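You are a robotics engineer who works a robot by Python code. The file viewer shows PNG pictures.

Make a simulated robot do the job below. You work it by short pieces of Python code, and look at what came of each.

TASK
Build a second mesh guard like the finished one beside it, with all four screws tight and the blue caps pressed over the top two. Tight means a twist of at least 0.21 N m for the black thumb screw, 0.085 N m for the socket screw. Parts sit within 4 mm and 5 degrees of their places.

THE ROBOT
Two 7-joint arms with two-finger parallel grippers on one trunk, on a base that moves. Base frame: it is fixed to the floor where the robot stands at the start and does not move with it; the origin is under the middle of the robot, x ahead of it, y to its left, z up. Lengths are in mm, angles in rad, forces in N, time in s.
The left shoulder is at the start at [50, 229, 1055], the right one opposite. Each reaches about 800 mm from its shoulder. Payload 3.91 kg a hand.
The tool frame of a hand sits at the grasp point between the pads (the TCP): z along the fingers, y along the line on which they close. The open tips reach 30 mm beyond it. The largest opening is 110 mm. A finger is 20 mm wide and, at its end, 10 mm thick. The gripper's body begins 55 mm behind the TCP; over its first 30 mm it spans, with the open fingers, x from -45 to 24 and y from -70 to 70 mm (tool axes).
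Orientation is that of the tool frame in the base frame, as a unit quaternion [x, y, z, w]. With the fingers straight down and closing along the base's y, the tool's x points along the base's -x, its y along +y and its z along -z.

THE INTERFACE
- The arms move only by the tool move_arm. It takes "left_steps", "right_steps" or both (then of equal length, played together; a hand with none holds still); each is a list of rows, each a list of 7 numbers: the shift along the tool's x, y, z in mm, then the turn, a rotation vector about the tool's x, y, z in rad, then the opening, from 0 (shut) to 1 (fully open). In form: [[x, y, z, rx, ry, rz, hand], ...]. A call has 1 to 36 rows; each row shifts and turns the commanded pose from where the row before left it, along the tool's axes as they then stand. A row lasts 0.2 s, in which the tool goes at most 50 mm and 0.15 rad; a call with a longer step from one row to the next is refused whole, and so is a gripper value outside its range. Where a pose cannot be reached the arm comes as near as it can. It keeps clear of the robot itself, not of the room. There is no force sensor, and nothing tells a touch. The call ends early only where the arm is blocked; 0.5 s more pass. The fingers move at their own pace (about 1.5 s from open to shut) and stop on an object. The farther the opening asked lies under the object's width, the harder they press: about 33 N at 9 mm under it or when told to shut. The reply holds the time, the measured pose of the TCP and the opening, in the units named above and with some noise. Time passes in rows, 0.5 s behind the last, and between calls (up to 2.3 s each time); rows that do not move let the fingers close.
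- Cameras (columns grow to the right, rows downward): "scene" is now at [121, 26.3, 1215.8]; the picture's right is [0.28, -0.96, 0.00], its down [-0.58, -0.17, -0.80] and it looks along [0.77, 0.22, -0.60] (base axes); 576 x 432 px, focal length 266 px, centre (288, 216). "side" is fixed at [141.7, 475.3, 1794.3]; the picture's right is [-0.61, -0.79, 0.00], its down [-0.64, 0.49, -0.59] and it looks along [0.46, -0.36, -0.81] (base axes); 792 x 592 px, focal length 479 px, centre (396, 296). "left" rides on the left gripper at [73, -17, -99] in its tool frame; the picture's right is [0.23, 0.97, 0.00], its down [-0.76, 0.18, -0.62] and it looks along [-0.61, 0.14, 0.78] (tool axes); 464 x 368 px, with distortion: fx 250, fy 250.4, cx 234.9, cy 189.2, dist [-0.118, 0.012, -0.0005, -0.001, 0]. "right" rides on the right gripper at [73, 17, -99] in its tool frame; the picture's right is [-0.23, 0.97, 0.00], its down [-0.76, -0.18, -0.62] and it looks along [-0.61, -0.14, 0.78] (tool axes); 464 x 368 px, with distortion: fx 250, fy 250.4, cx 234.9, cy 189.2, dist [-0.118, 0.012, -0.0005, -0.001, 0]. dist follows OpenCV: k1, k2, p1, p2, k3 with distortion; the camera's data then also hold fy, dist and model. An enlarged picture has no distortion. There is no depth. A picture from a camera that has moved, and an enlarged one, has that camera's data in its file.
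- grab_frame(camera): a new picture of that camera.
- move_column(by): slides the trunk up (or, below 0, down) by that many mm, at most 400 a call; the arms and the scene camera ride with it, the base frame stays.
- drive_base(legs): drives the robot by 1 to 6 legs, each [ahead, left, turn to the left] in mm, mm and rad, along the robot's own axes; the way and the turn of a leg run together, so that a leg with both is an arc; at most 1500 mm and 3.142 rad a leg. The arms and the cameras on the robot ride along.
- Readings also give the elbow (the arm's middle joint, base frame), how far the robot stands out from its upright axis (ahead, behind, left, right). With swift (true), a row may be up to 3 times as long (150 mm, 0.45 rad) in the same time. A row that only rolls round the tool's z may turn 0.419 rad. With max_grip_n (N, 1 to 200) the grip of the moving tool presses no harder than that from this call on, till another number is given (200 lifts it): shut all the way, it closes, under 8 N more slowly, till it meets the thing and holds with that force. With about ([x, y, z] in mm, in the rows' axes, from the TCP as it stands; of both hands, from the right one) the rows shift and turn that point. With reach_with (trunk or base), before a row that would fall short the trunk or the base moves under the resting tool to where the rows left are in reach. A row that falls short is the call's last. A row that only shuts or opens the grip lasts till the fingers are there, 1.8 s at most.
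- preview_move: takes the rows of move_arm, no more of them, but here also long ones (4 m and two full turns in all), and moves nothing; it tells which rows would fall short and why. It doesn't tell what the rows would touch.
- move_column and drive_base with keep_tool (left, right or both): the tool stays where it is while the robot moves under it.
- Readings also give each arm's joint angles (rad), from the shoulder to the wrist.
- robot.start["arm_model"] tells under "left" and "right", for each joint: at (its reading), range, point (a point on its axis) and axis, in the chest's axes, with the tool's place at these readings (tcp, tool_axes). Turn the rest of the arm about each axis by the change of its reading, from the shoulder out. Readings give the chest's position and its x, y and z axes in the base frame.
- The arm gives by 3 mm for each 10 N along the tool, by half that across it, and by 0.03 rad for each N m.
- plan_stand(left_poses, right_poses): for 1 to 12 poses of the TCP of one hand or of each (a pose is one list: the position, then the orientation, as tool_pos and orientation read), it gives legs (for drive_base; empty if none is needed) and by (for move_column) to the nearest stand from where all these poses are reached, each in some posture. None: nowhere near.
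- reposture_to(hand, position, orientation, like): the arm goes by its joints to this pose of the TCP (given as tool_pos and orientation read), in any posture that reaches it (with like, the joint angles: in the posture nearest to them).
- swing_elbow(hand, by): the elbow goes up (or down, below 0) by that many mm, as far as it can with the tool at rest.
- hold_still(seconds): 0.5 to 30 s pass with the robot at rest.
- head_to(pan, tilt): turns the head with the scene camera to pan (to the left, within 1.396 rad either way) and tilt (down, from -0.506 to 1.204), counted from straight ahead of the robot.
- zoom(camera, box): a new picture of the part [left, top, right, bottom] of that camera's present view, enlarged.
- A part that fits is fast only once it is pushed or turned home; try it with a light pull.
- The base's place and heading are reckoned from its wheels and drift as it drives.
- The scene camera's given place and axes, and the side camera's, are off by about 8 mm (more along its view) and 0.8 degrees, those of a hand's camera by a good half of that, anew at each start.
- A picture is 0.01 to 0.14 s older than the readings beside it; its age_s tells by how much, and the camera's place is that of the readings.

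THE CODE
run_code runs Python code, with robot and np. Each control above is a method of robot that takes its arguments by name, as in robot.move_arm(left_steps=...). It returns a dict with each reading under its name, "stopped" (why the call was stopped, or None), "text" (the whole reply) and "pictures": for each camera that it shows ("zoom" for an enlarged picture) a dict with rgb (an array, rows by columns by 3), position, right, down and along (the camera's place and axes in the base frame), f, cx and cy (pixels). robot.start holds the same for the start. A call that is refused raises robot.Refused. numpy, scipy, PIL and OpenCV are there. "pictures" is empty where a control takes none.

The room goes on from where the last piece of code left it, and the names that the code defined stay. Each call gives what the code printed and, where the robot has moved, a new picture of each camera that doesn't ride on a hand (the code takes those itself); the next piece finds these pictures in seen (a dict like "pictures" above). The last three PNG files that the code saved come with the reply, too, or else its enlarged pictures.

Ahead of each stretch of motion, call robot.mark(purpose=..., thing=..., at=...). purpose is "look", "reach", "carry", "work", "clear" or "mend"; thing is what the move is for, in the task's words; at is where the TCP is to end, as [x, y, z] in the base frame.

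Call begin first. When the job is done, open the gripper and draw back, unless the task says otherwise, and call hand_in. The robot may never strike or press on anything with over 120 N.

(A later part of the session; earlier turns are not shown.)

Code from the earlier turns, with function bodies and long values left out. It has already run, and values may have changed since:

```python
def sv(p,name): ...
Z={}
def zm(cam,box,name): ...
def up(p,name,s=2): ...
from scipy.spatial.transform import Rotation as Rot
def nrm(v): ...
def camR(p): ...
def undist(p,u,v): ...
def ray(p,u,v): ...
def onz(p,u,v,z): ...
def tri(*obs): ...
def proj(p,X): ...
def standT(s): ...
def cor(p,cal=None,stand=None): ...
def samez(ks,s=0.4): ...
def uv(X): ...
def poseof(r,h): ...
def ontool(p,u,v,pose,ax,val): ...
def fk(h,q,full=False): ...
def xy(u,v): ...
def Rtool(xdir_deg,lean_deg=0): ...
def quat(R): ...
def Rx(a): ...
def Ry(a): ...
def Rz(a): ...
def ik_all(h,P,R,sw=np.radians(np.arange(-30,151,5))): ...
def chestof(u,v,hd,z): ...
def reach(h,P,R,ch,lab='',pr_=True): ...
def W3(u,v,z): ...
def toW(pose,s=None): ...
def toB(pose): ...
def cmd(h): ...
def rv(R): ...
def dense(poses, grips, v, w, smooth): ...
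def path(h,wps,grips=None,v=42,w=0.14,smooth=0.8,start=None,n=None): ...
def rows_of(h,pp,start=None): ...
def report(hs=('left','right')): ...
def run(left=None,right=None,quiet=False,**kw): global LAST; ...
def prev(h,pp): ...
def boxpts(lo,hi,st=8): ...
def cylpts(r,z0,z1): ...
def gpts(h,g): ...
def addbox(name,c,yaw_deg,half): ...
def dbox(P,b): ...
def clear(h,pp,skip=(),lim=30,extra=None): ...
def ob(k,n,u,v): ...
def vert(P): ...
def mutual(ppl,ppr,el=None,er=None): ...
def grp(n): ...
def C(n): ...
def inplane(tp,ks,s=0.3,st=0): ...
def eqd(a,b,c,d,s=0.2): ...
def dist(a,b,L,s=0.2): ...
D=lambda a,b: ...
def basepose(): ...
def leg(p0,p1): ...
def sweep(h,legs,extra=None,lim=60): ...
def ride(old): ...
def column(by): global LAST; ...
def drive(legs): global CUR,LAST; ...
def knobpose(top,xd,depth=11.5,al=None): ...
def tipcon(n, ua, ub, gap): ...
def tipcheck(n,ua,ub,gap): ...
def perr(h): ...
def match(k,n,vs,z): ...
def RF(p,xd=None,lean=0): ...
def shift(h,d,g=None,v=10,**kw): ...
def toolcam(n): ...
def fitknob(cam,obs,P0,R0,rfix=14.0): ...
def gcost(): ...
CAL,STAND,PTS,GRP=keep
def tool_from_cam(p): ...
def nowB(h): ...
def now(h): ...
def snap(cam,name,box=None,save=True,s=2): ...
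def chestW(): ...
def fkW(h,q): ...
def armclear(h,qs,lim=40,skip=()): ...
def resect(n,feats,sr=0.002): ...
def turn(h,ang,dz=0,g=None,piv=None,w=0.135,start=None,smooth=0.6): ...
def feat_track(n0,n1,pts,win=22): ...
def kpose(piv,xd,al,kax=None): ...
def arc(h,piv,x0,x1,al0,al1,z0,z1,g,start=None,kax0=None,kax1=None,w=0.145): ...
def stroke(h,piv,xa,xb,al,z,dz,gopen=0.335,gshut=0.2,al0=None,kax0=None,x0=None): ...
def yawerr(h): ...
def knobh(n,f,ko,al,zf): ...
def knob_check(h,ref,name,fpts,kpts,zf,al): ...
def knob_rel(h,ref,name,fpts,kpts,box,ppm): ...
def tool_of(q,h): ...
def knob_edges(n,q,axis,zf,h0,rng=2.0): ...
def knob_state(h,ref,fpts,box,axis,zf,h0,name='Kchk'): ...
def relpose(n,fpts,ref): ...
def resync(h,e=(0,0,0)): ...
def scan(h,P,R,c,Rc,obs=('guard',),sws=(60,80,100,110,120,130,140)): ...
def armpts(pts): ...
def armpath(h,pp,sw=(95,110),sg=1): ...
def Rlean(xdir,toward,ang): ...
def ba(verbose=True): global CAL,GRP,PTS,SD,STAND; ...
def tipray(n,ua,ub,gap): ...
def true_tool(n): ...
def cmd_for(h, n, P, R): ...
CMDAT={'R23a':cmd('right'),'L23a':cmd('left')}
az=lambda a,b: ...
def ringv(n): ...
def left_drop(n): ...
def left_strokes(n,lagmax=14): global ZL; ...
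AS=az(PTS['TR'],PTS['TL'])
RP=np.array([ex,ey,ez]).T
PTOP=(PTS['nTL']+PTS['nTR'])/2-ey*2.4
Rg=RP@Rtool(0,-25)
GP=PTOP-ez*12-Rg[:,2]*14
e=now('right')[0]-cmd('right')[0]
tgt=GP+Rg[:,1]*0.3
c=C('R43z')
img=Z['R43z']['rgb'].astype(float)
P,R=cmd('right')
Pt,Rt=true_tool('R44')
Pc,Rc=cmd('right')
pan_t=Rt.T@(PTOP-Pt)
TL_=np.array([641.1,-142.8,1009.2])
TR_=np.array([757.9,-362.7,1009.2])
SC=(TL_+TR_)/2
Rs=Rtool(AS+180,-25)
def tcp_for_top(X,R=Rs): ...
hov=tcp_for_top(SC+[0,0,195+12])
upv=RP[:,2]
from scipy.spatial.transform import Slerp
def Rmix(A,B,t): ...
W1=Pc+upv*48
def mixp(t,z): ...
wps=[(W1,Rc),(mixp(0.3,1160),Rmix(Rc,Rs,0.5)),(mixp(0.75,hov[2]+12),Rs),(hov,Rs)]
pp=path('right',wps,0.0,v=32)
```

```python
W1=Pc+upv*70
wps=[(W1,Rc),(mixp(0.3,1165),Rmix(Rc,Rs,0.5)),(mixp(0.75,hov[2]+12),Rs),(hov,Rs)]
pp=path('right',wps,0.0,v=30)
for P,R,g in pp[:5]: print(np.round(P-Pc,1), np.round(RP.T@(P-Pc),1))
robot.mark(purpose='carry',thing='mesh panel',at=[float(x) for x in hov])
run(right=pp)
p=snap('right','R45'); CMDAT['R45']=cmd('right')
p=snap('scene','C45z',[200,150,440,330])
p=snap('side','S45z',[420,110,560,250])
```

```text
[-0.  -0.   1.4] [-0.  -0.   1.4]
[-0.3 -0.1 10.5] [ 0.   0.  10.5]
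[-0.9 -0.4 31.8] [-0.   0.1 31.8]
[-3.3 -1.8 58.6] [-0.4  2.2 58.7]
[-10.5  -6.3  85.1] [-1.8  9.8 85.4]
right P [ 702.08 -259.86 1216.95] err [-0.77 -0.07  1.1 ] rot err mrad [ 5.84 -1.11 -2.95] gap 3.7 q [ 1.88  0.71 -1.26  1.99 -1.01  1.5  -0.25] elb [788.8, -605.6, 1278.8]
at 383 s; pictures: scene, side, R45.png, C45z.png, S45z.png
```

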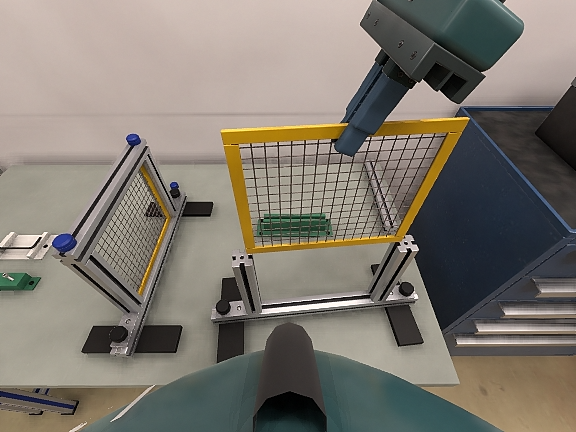

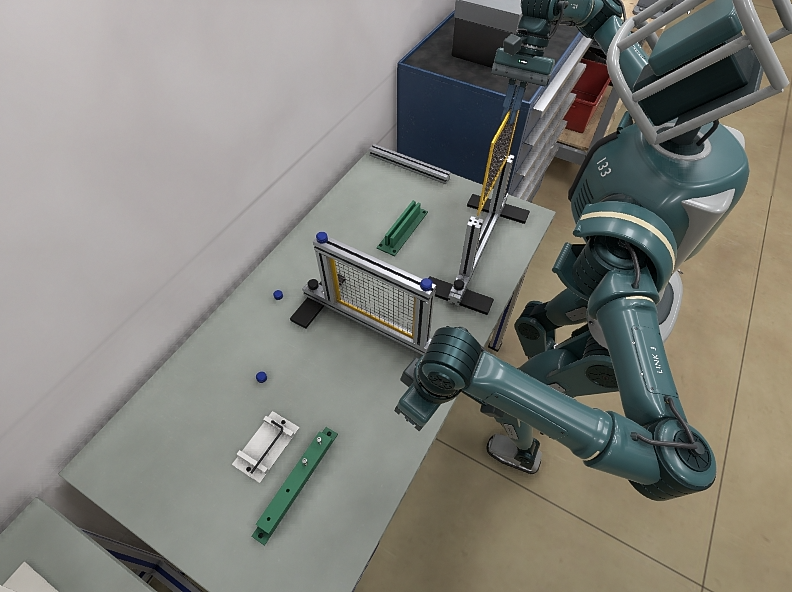

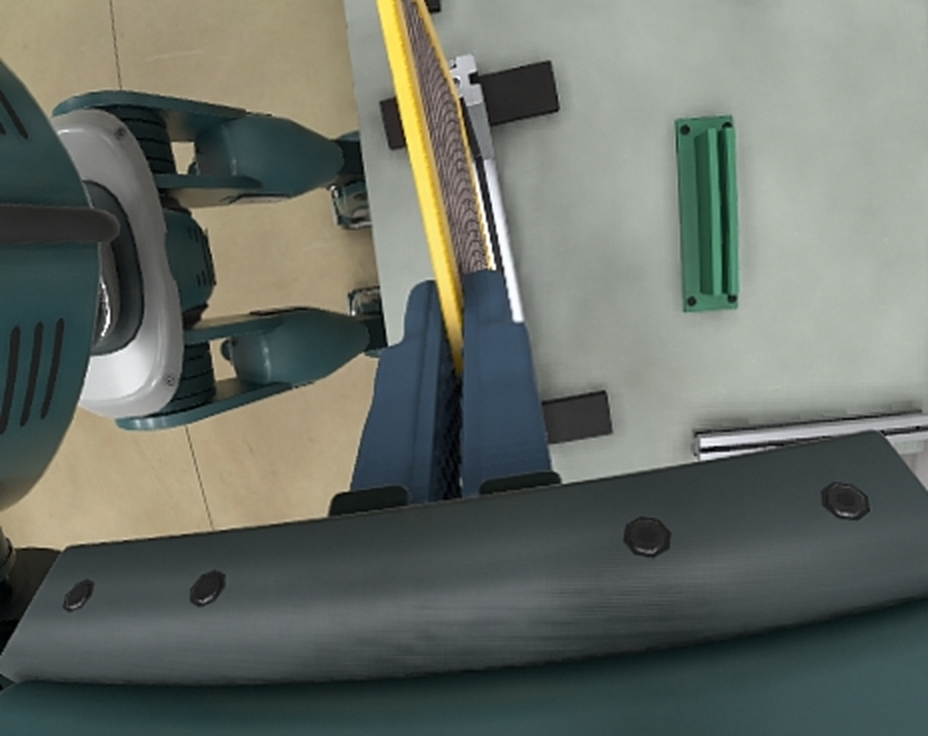

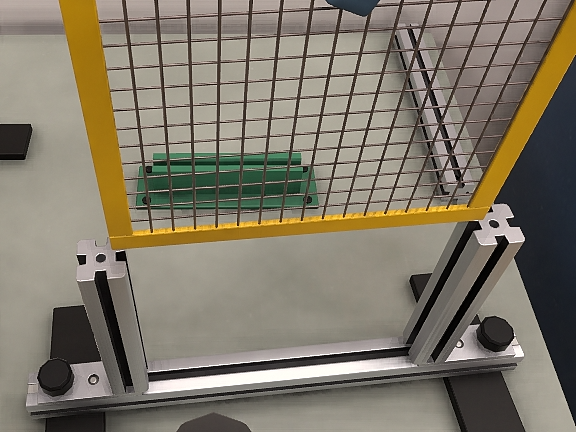

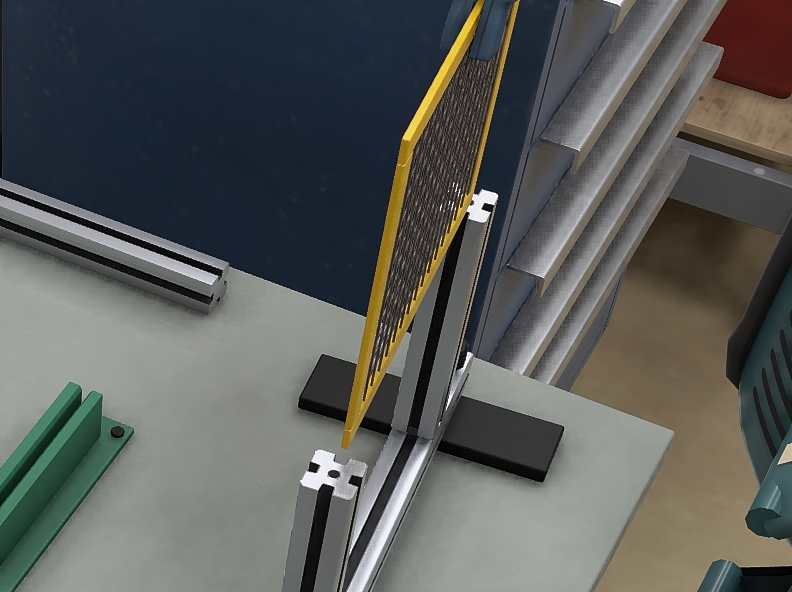

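```python
from PIL import Image
def mosaic(names,out,cols=2,scale=1):
    ims=[Image.fromarray(Z[n]['rgb']) for n in names]
    ims=[im.resize((int(im.width*scale),int(im.height*scale)),Image.BICUBIC) for im in ims]
    w=max(i.width for i in ims);h=max(i.height for i in ims);rows=int(np.ceil(len(ims)/cols))
    M=Image.new('RGB',(w*cols,h*rows))
    for k,im in enumerate(ims): M.paste(im,((k%cols)*w,(k//cols)*h))
    M.save(out)
def crop(n,box,s,out):
    im=Image.fromarray(Z[n]['rgb']).crop(box); im=im.resize((im.width*s,im.height*s),Image.BICUBIC); im.save(out)
snap('scene','C45L',[215,232,279,280],save=False)
snap('scene','C45R',[372,218,436,266],save=False)
up(Z['C45L'],'C45L.png',2); up(Z['C45R'],'C45R.png',2)
snap('right','R45L',[200,10,270,66])
```

```text
at 383 s; pictures: C45L.png, C45R.png, R45L.png
```

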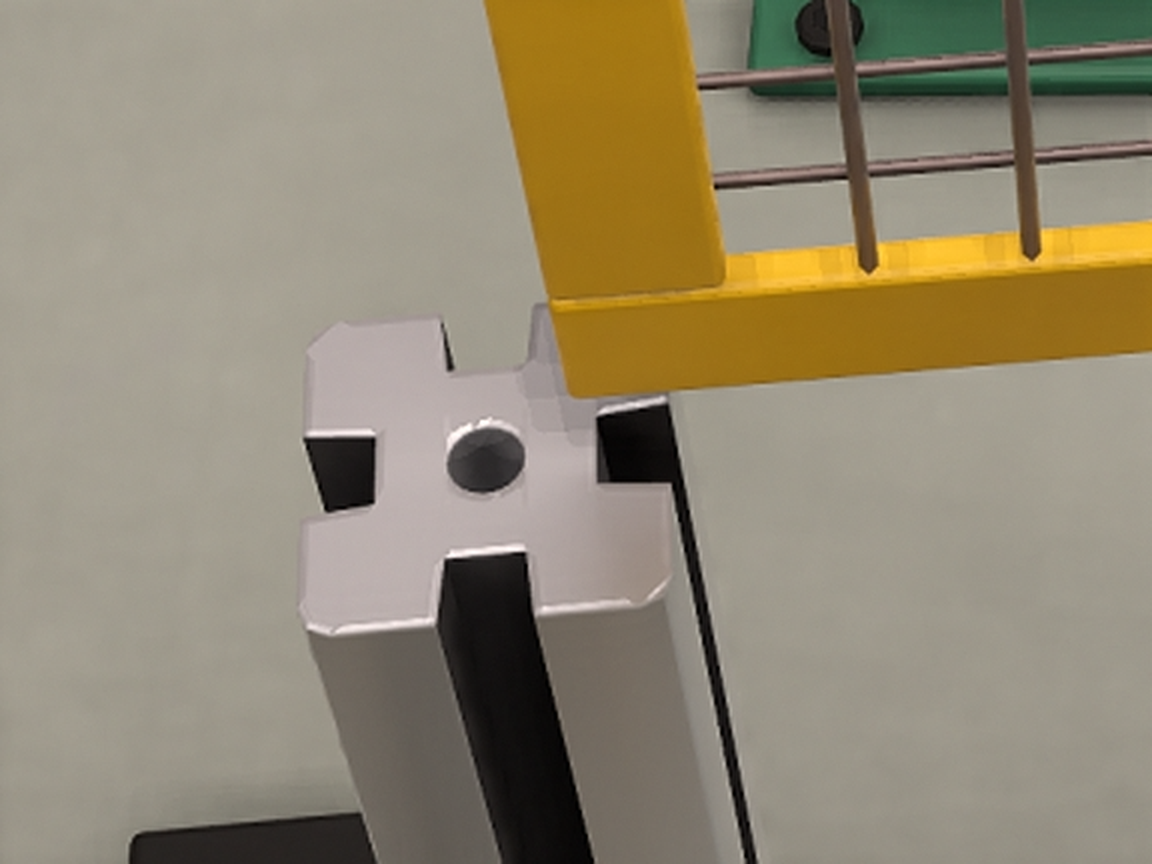

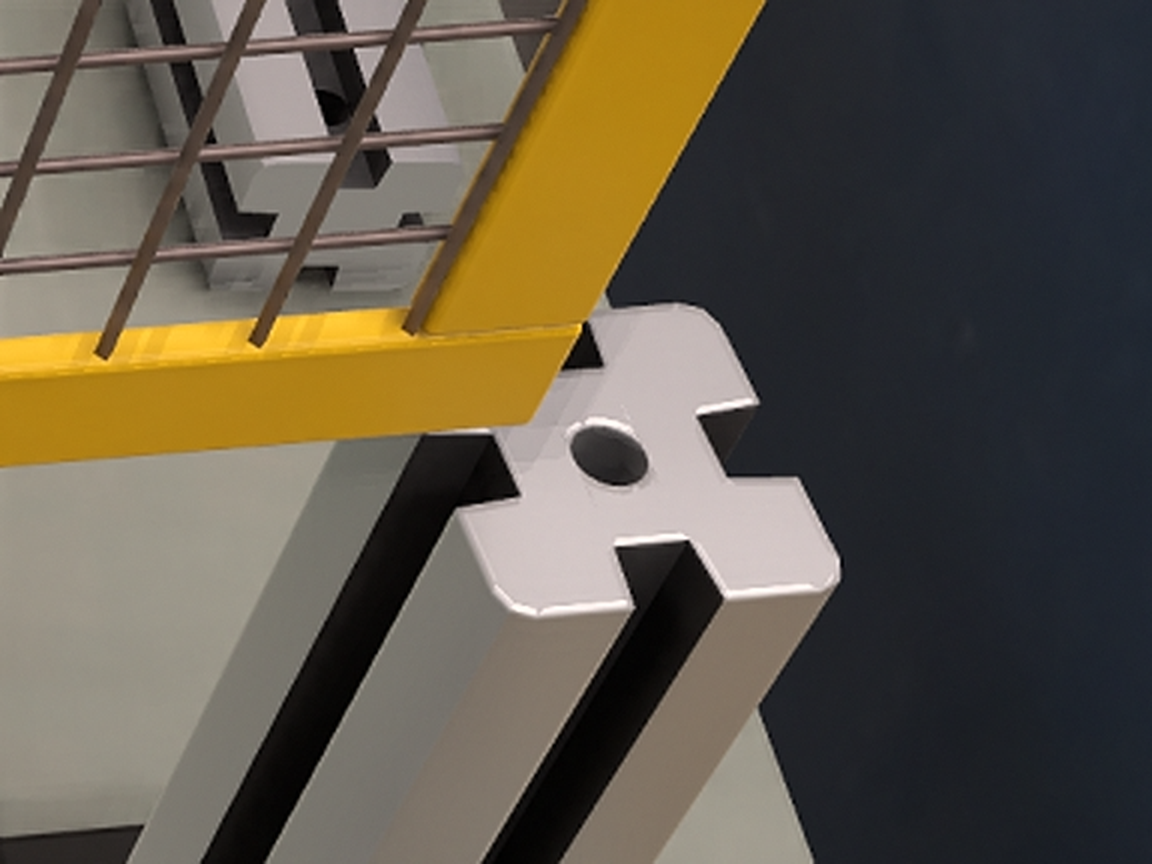

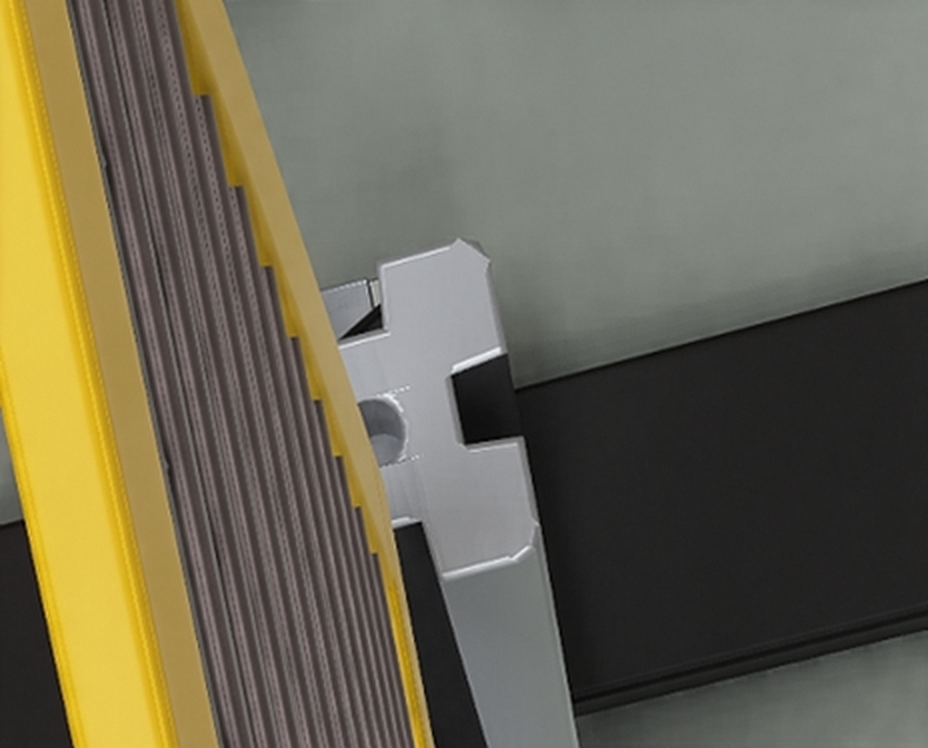

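```python
snap('side','S45L',[455,200,499,233])
snap('side','S45R',[484,140,528,173])
```

```text
at 383 s; pictures: S45L.png, S45R.png
```

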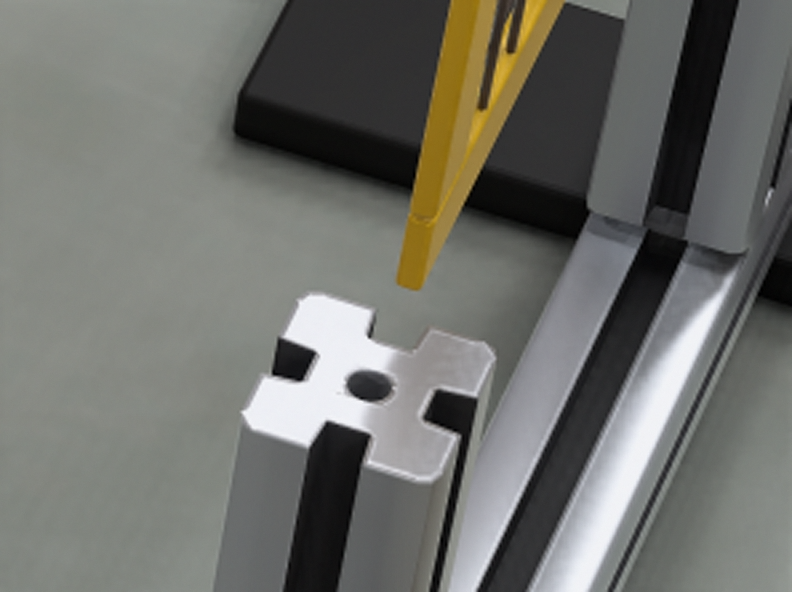

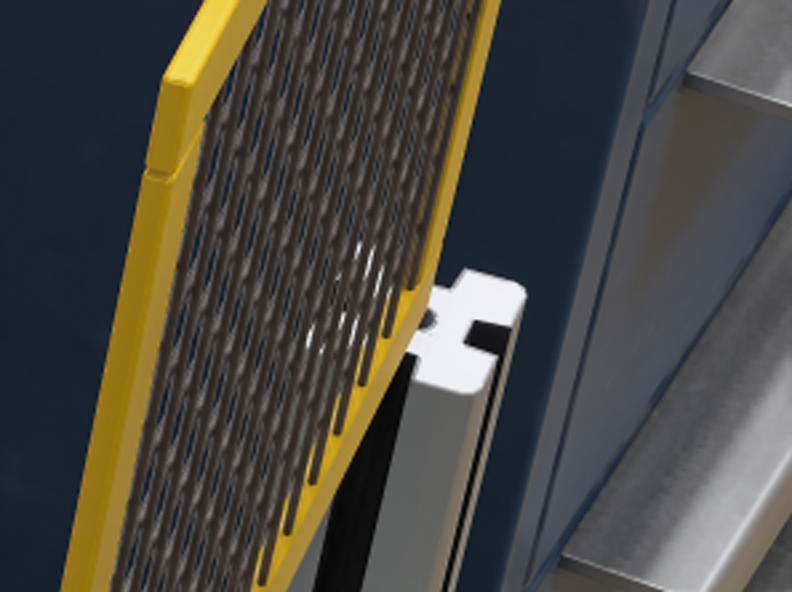

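```python
a=np.radians(AS); ES=np.array([np.cos(a),np.sin(a),0]); EN=np.array([-np.sin(a),np.cos(a),0]); EZ=np.array([0,0,1.])
FS=np.array([ES,EN,EZ]); print(FS)
def T2(*o):
    obs=[]
    for n,u,v,s in o: obs.append((C(n),(u+0.5)/s-0.5,(v+0.5)/s-0.5))
    return tri(*obs)
hL,r=T2(('C45L',485,457,2),('S45L',370,385,1)); print('holeL',hL,r)
gn,r=T2(('C45L',597,483,2),('S45L',415,351,1)); print('gnear',FS@(gn-hL),r)
gf,r=T2(('C45L',597,415,2),('S45L',372,339,1)); print('gfar',FS@(gf-hL),r)
pn,r=T2(('C45L',570,398,2),('S45L',420,291,1)); print('panel nBL',FS@(pn-hL),r)
pf=onz(C('S45L'),397,286,pn[2]); pn2=onz(C('S45L'),420,291,pn[2]); print('thick',FS@(pf-pn2))
hR,r=T2(('C45R',609,453,2),('S45R',424,318,1)); print('holeR',hR,r, FS@(hR-hL))
gn2,r=T2(('C45R',520,498,2),('S45R',418,355,1)); print('gnear',FS@(gn2-hR),r)
pn3,r=T2(('C45R',530,422,2),('S45R',428,301,1)); print('panel nBR',FS@(pn3-hR),r, 'width',FS@(pn3-pn))
# hand camera: far face bottom corner relative to far groove corner
c=C('R45L'); g=onz(c,423/2,521/2,1009.2); q=onz(c,387/2,490/2,1009.2+(pn-hL)[2]); print('hand: panel fBL rel gfar',FS@(q-g), 'g rel TL',FS@(g-TL_))
q1=onz(c,389/2,500/2,1009.2+(pn-hL)[2]); q2=onz(c,432/2,747/2,1009.2+(pn-hL)[2]); print(FS@(q1-g),FS@(q2-g))
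```

```text
[[ 0.47 -0.88  0.  ]
 [ 0.88  0.47  0.  ]
 [ 0.    0.    1.  ]]
holeL [ 640.97 -142.5  1010.16] [0.23 0.23]
gnear [ 9.05 -3.58  0.07] [0.34 0.34]
gfar [ 9.02  2.91 -0.09] [0.45 0.45]
panel nBL [ 8.39 -2.9  12.11] [0.12 0.12]
thick [-0.41  3.28  0.  ]
holeR [ 755.21 -361.48 1011.99] [0.54 0.54] [246.98  -1.77   1.83]
gnear [-7.67 -1.9  -1.75] [0.08 0.08]
panel nBR [-10.83  -2.16  10.66] [0.47 0.47] width [227.76  -1.03   0.37]
hand: panel fBL rel gfar [ 0.3  -2.44 12.11] g rel TL [8.08 4.97 0.  ]
[ 1.2  -2.44 12.11] [23.86 -2.94 12.11]
at 383 s; pictures: none, as the robot has not moved
```

```python
def OZ(n,u,v,z,s=1): return onz(C(n),(u+0.5)/s-0.5,(v+0.5)/s-0.5,z)
z0=1009.6
for dz in (11,12.1,13):
    hh=OZ('C45R',609,453,z0,2); print('scene dz',dz,'gn',FS@(OZ('C45R',520,498,z0,2)-hh),'gf',FS@(OZ('C45R',492,430,z0,2)-hh),'pn',FS@(OZ('C45R',530,422,z0+dz,2)-hh))
    g=OZ('S45R',418,355,z0); print('  side: pn-gn',FS@(OZ('S45R',428,301,z0+dz)-g),FS@(OZ('S45R',400,357,z0+dz)-g),FS@(OZ('S45R',283,592,z0+dz)-g))
hl=OZ('C45L',485,457,z0,2); print('scene spacing',FS@(hh-hl))
print('scene panel',FS@(OZ('C45L',570,398,z0+12.1,2)-hl),FS@(OZ('C45R',530,422,z0+12.1,2)-hl))
# top corners for the panel's in-plane tilt
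snap('scene','C45TL',[200,110,264,158],save=False); snap('scene','C45TR',[425,100,489,148],save=False)
mosaic(['C45TL','C45TR'],'m.png')
```

```text
scene dz 11 gn [-9.23 -3.68  0.  ] gf [-8.97  3.33  0.  ] pn [-11.88  -3.42  11.  ]
  side: pn-gn [-0.83  0.3  11.  ] [-15.77   0.35  11.  ] [-76.38   0.52  11.  ]
scene dz 12.1 gn [-9.23 -3.68  0.  ] gf [-8.97  3.33  0.  ] pn [-12.52  -4.15  12.1 ]
  side: pn-gn [-2.26  0.09 12.1 ] [-17.18   0.14  12.1 ] [-77.71   0.31  12.1 ]
scene dz 13 gn [-9.23 -3.68  0.  ] gf [-8.97  3.33  0.  ] pn [-13.05  -4.74  13.  ]
  side: pn-gn [-3.43 -0.09 13.  ] [-18.34  -0.03  13.  ] [-78.79   0.14  13.  ]
scene spacing [248.87  -0.28   0.  ]
scene panel [ 8.37 -3.01 12.1 ] [236.35  -4.43  12.1 ]
at 383 s; pictures: m.png
```

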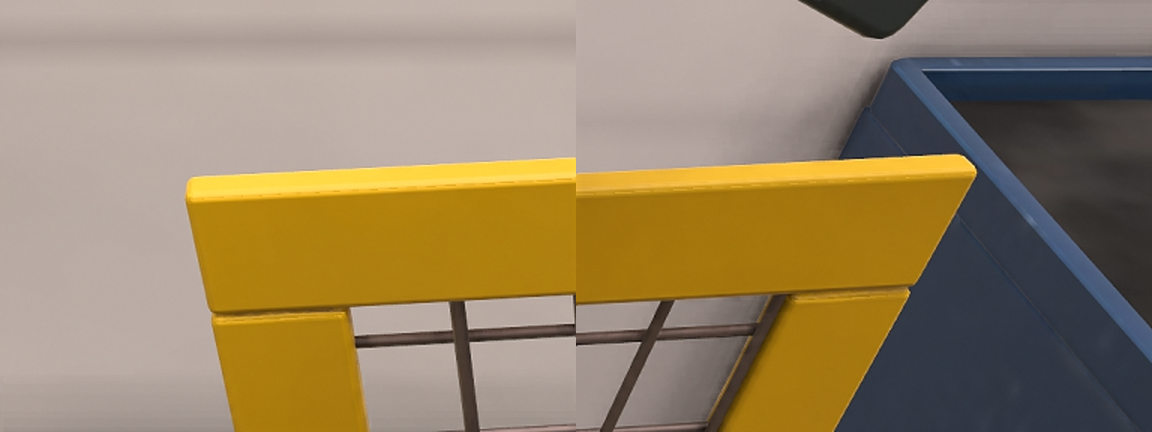

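```python
shift('right',ES*1.6+EN*1.0+[0,0,-9.5],v=8)
snap('scene','C46L',[215,232,279,280],save=False)
snap('scene','C46R',[372,218,436,266],save=False)
snap('side','S46L',[455,200,499,233],save=False)
snap('side','S46R',[484,140,528,173],save=False)
mosaic(['C46L','C46R'],'m1.png'); mosaic(['S46L','S46R'],'m2.png')
snap('right','R46L',[200,10,270,66])
```

```text
right P [ 703.98 -257.76 1206.84] err [-0.49  2.98  0.49] rot err mrad [ 5.94 -3.64 -3.59] gap 3.7 q [ 1.86  0.72 -1.27  2.01 -1.03  1.48 -0.26] elb [792.2, -607.0, 1271.4]
at 384 s; pictures: scene, side, m1.png, m2.png, R46L.png
```

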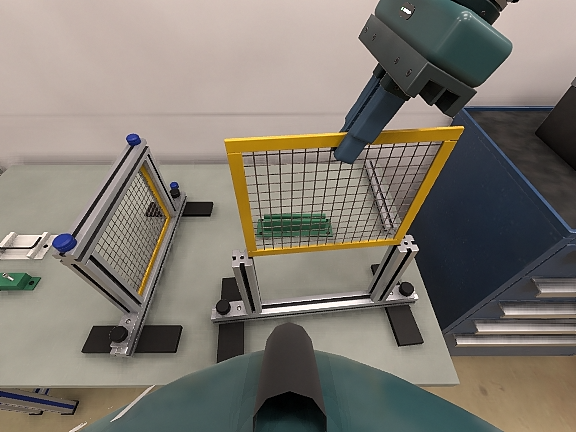

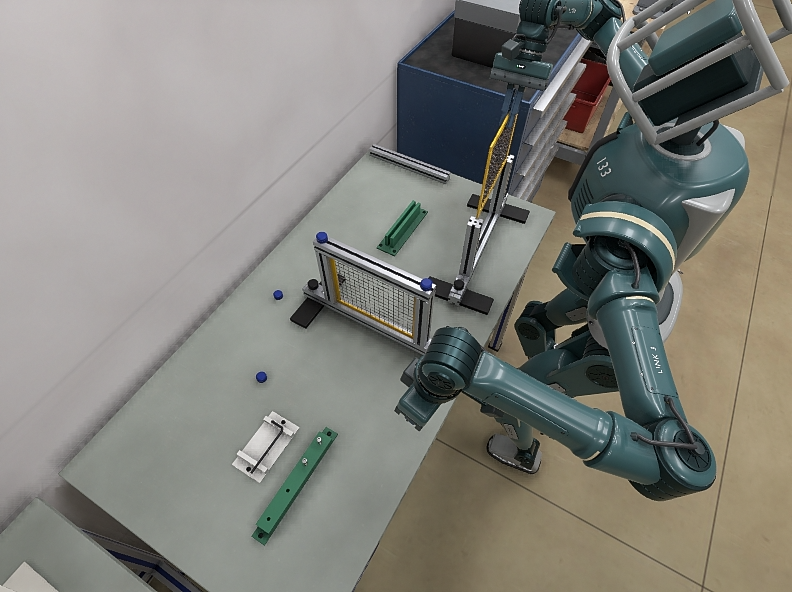

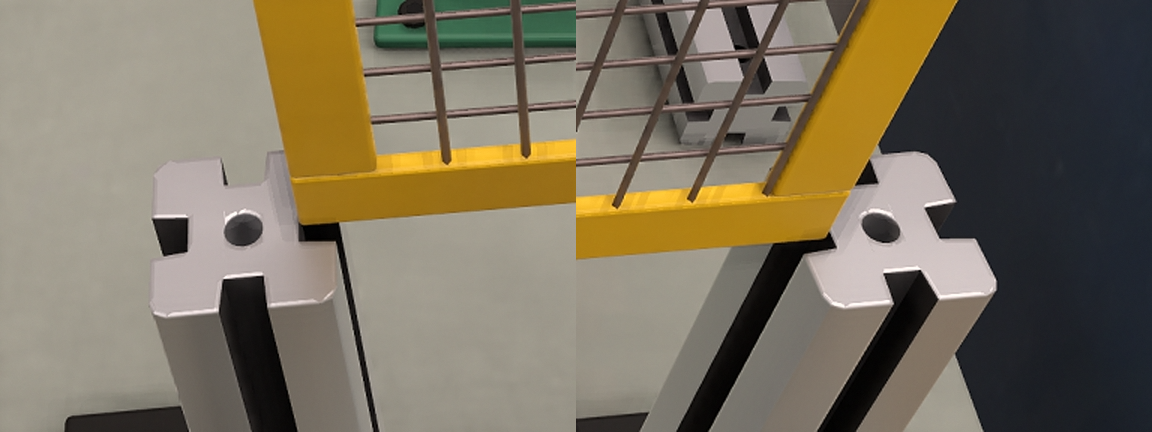

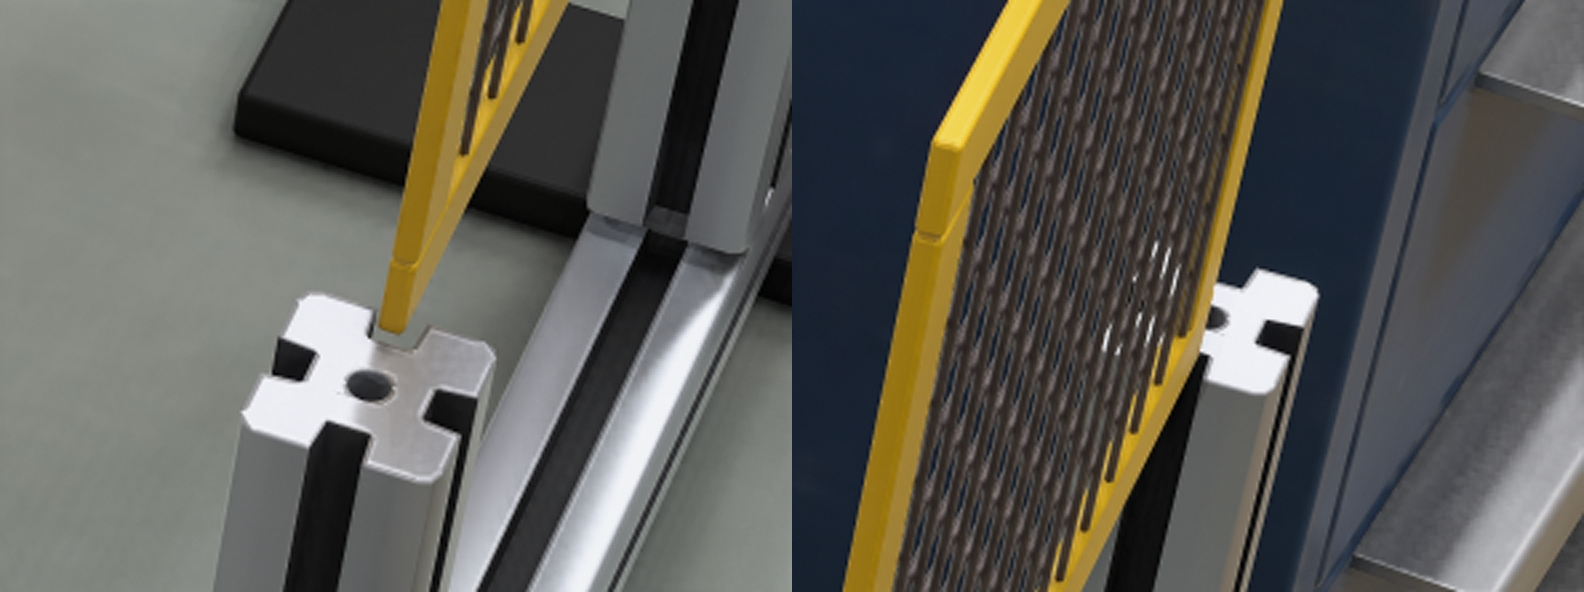

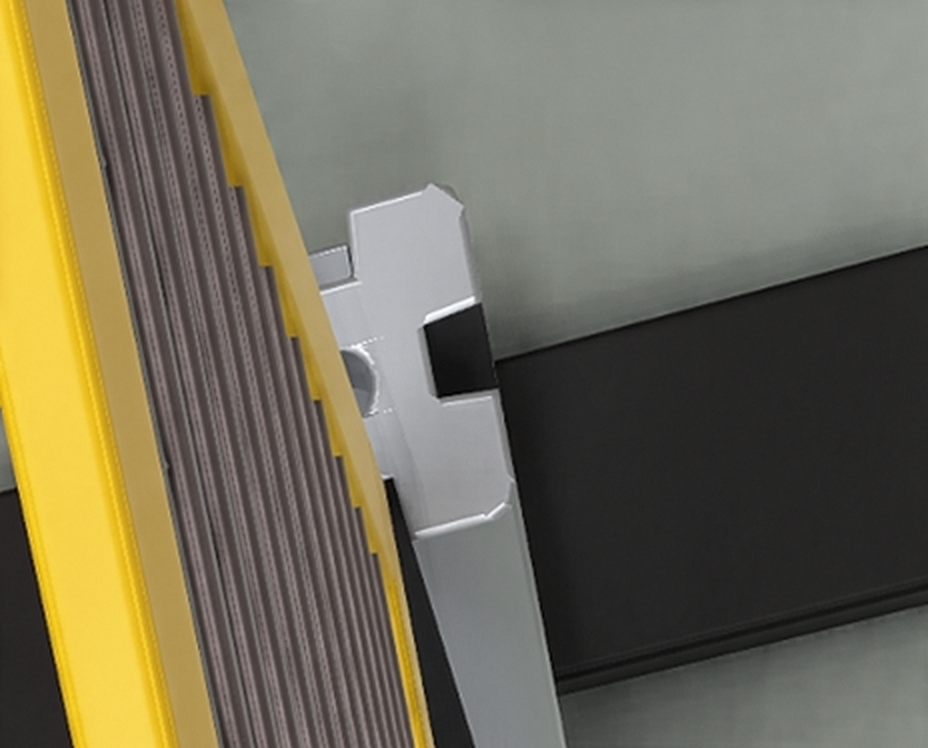

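```python
hL,r=T2(('C46L',243,228.5,1),('S46L',370,385,1))
pn,r=T2(('C46L',300,224.5,1),('S46L',402,335,1)); print('panel nBL',FS@(pn-hL),r)
dz=(pn-hL)[2]
hh=OZ('C46R',881-576,227,z0)
for d in(dz,dz-1): print('R',FS@(OZ('C46R',826-576,237,z0+d)-hh), 'side pn-gn',FS@(OZ('S46R',1200-792,352,z0+d)-OZ('S46R',418,355,z0)))
c=C('R46L'); g=onz(c,393/2,477/2,1009.2); q=onz(c,387/2,490/2,1009.2+dz); print('hand: panel fBL rel gfar',FS@(q-g))
P,R=cmd('right'); pp=path('right',[(P+[0,0,-200],R)],0.0,v=25); print(prev('right',pp)['text'], armpath('right',pp))
```

```text
panel nBL [ 9.46 -1.32  1.81] [0.03 0.03]
R [-11.07  -2.19   1.81] side pn-gn [-2.27  1.32  1.81]
R [-10.49  -1.55   0.81] side pn-gn [-0.99  1.51  0.81]
hand: panel fBL rel gfar [ 1.57 -0.75  1.81]
every row is in reach
arm clear {}
every row is in reach {}
at 384 s; pictures: scene, side
```

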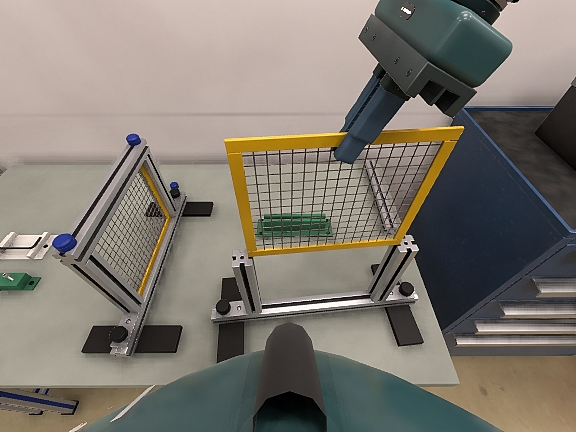

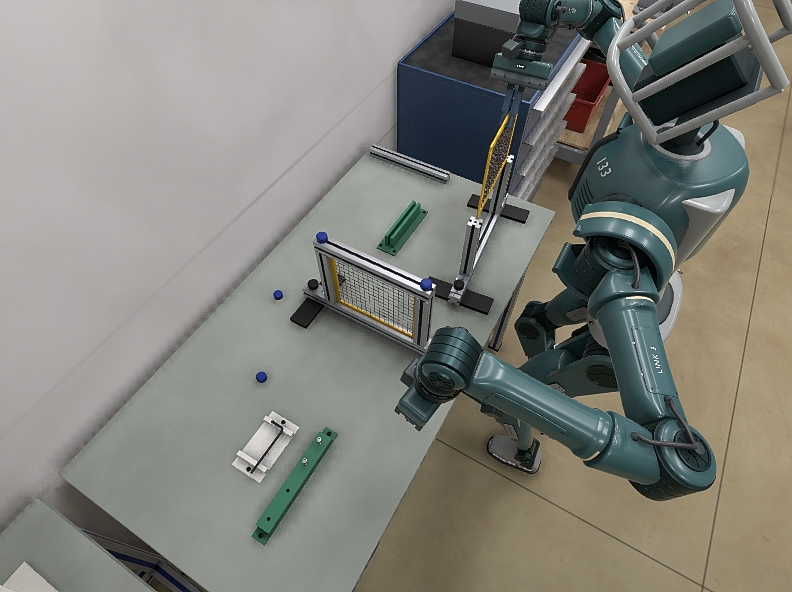

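```python
P,R=cmd('right')
robot.mark(purpose='carry',thing='mesh panel into the post grooves',at=[float(x) for x in P+[0,0,-194]])
d=ES*0.4-EN*0.4
run(right=path('right',[(P+d+[0,0,-1],R),(P+d+[0,0,-12],R)],0.0,v=5,smooth=0.5))
snap('scene','C47L',[215,232,279,280],save=False)
snap('scene','C47R',[372,218,436,266],save=False)
snap('side','S47L',[455,200,499,233],save=False)
snap('side','S47R',[484,140,528,173],save=False)
mosaic(['C47L','C47R'],'m1.png'); mosaic(['S47L','S47R'],'m2.png')
```

```text
right P [ 703.16 -260.48 1194.63] err [-1.15  0.79  0.28] rot err mrad [ 6.53 -0.51 -4.17] gap 3.7 q [ 1.84  0.74 -1.28  2.04 -1.05  1.46 -0.26] elb [794.9, -612.9, 1268.2]
at 385 s; pictures: scene, side, m1.png, m2.png
```

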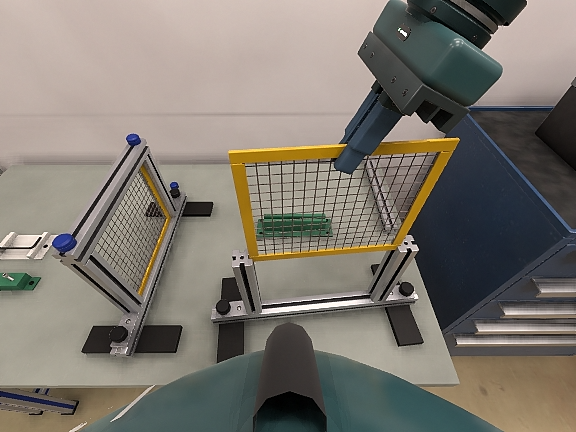

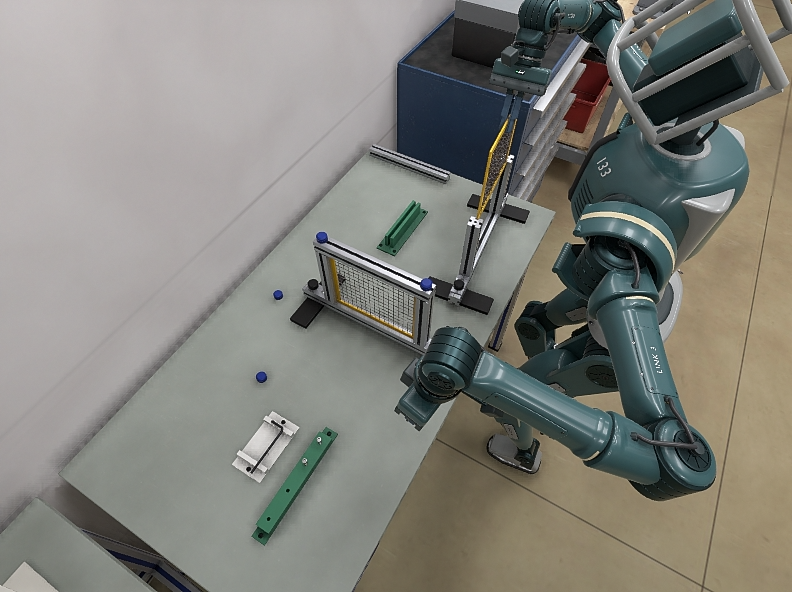

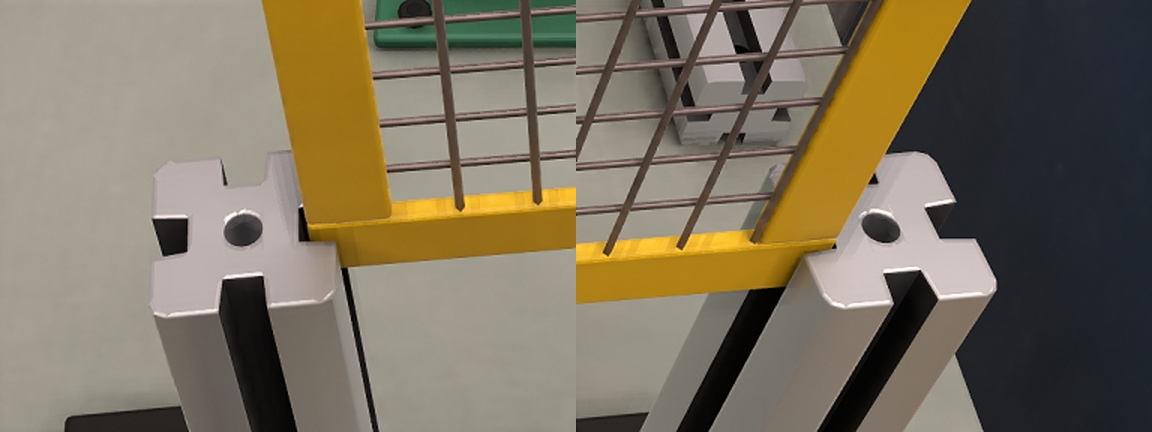

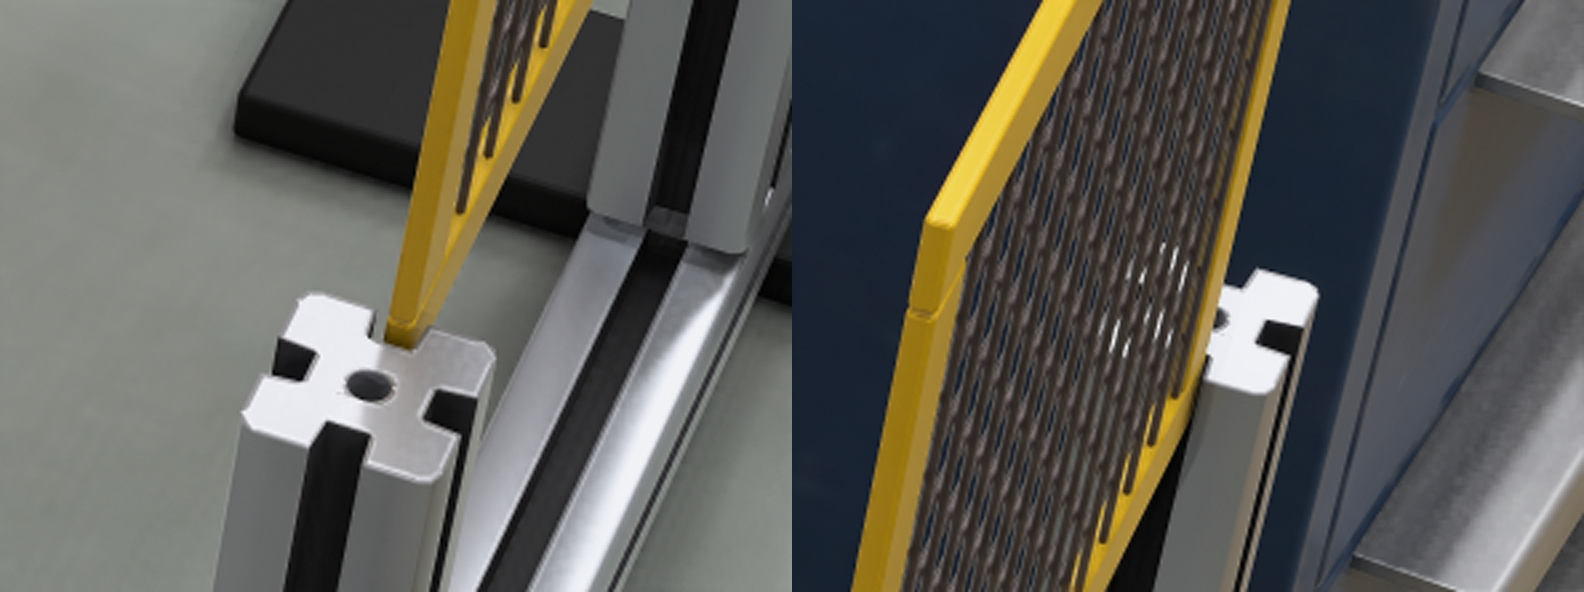

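```python
P,R=cmd('right')
R2=Rot.from_rotvec(-0.0045*EN+0.0025*EZ).as_matrix()@R
run(right=path('right',[(P-ES*0.7+EN*0.3+[0,0,-40],R2),(P-ES*0.7+EN*0.3+[0,0,-171],R2)],0.0,v=15))
snap('scene','C48L',[215,232,279,280],save=False)
snap('scene','C48R',[372,218,436,266],save=False)
snap('scene','C48BL',[240,280,304,328],save=False)
snap('scene','C48BR',[335,272,399,320],save=False)
snap('side','S48L',[455,200,499,233],save=False)
snap('side','S48B',[450,215,530,275],save=False)
mosaic(['C48L','C48R','C48BL','C48BR'],'m1.png'); mosaic(['S48L','S48B'],'m2.png')
snap('right','R48')
```

```text
right P [ 704.04 -258.85 1024.94] err [-0.2   1.66  1.59] rot err mrad [ 2.74 -3.03  3.54] gap 3.7 q [ 1.54  0.8  -1.53  2.2  -1.46  1.18 -0.3 ] elb [794.8, -622.1, 1191.1]
at 388 s; pictures: scene, side, m1.png, m2.png, R48.png
```

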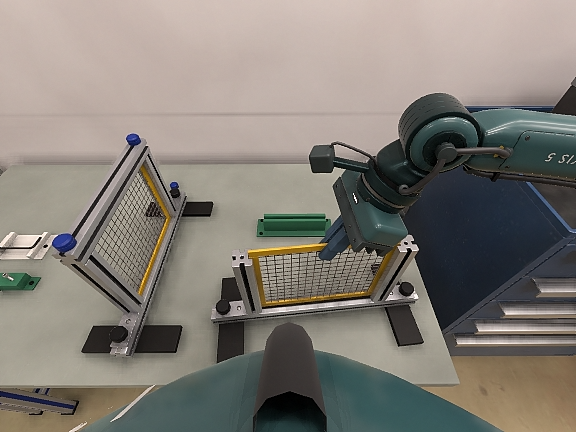

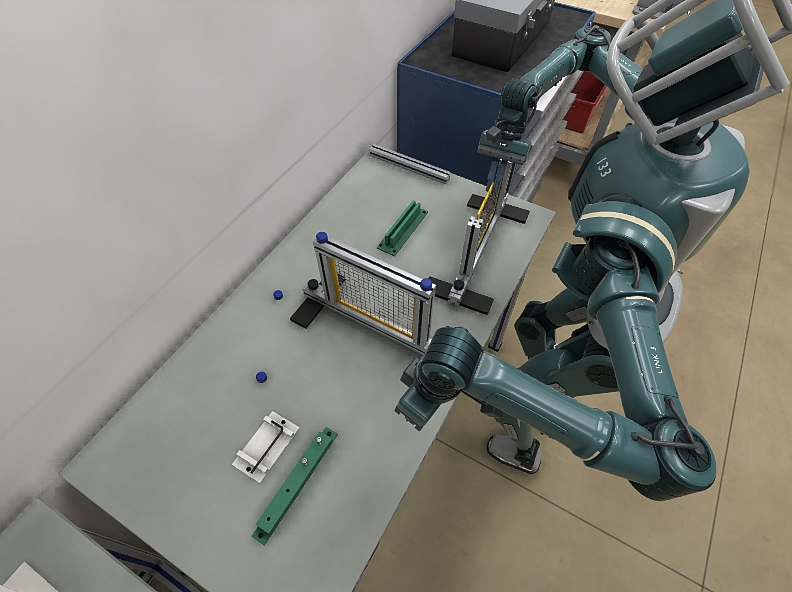

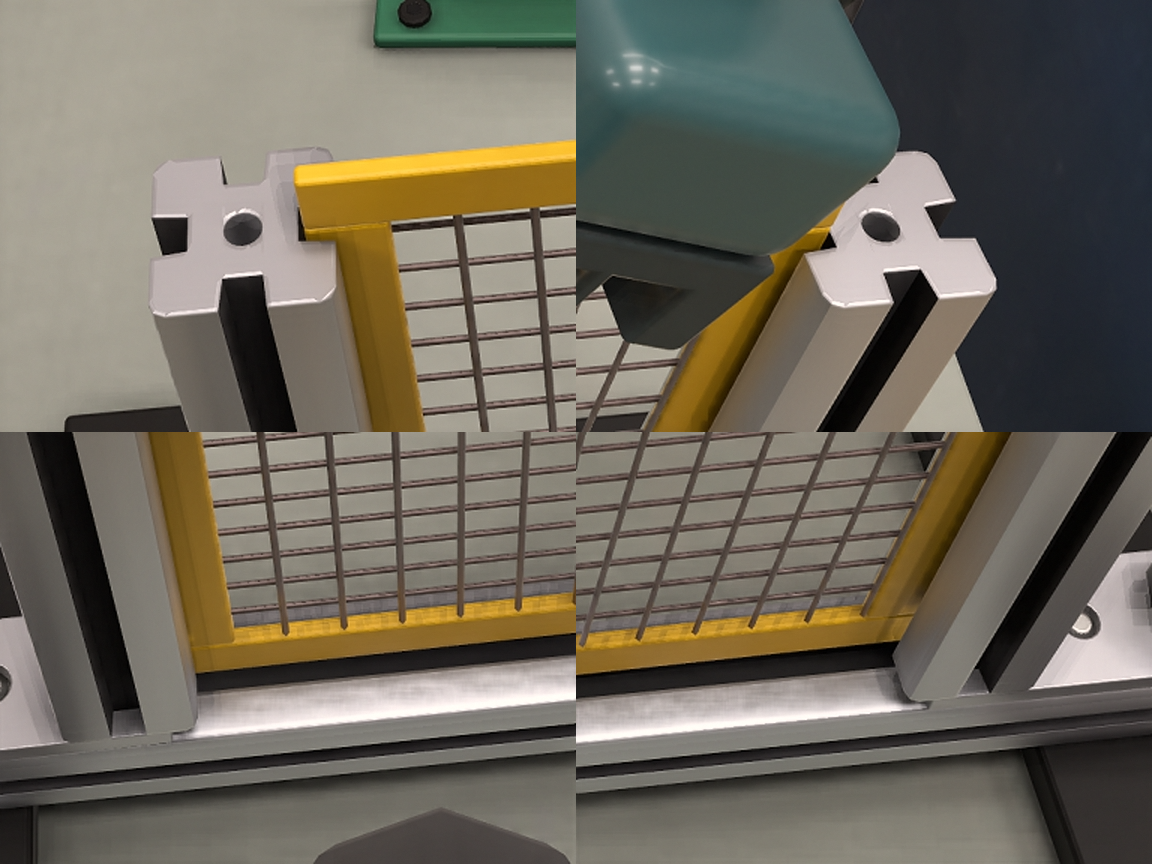

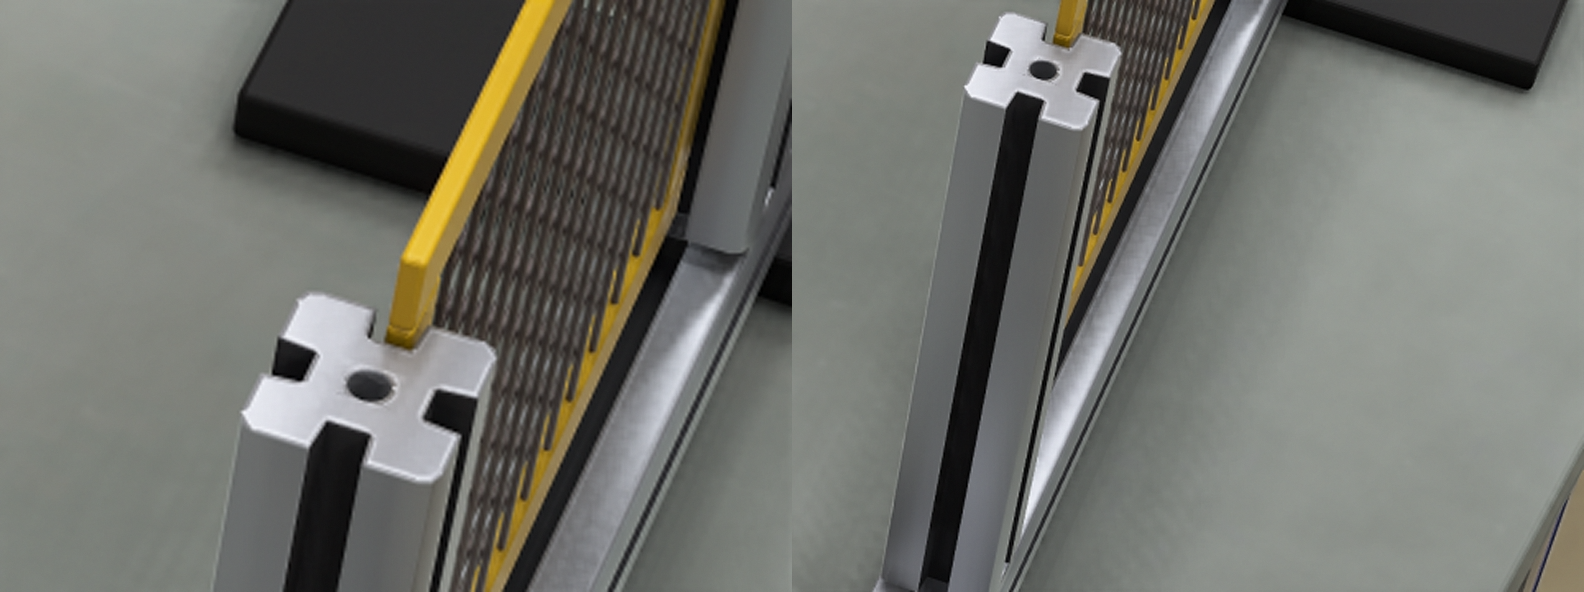

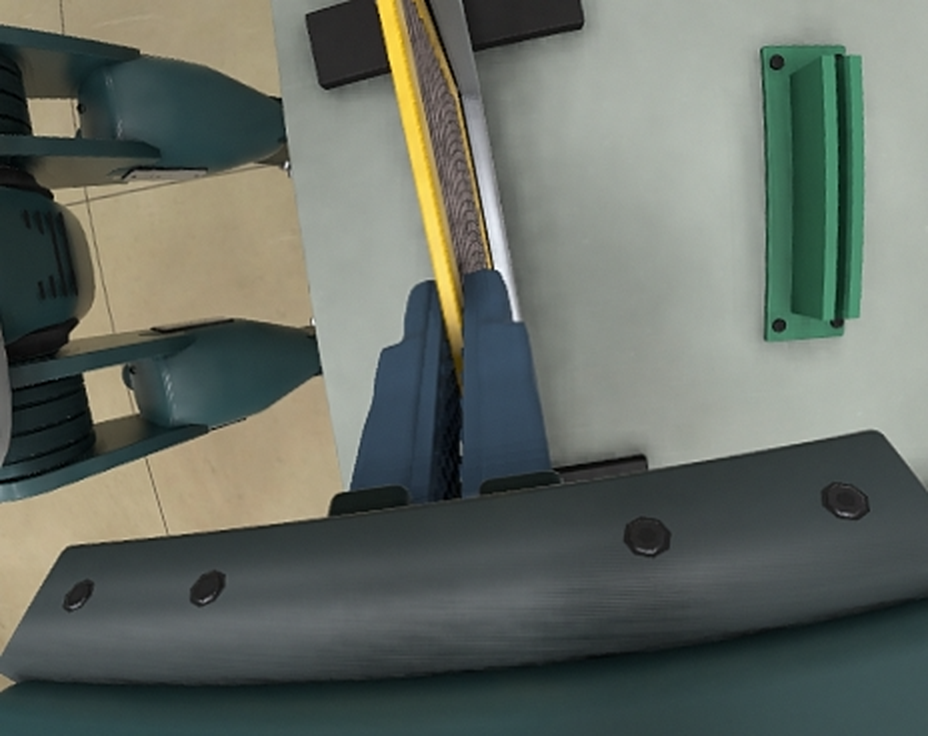

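```python
shift('right',EN*0.3+[0,0,-13.5],v=5)
snap('scene','C49L',[215,232,279,280],save=False)
snap('scene','C49R',[372,218,436,266],save=False)
snap('scene','C49BL',[240,280,304,328],save=False)
snap('scene','C49BR',[335,272,399,320],save=False)
snap('side','S49L',[455,200,499,233],save=False)
snap('side','S49B',[450,215,530,275],save=False)
mosaic(['C49L','C49R','C49BL','C49BR'],'m1.png'); mosaic(['S49L','S49B'],'m2.png')
snap('right','R49')
```

```text
right P [ 702.85 -259.24 1014.37] err [-1.66  1.14  4.52] rot err mrad [ 5.27 -3.02  4.02] gap 3.7 q [ 1.51  0.8  -1.54  2.2  -1.49  1.16 -0.3 ] elb [797.1, -628.4, 1179.9]
at 389 s; pictures: scene, side, m1.png, m2.png, R49.png
```

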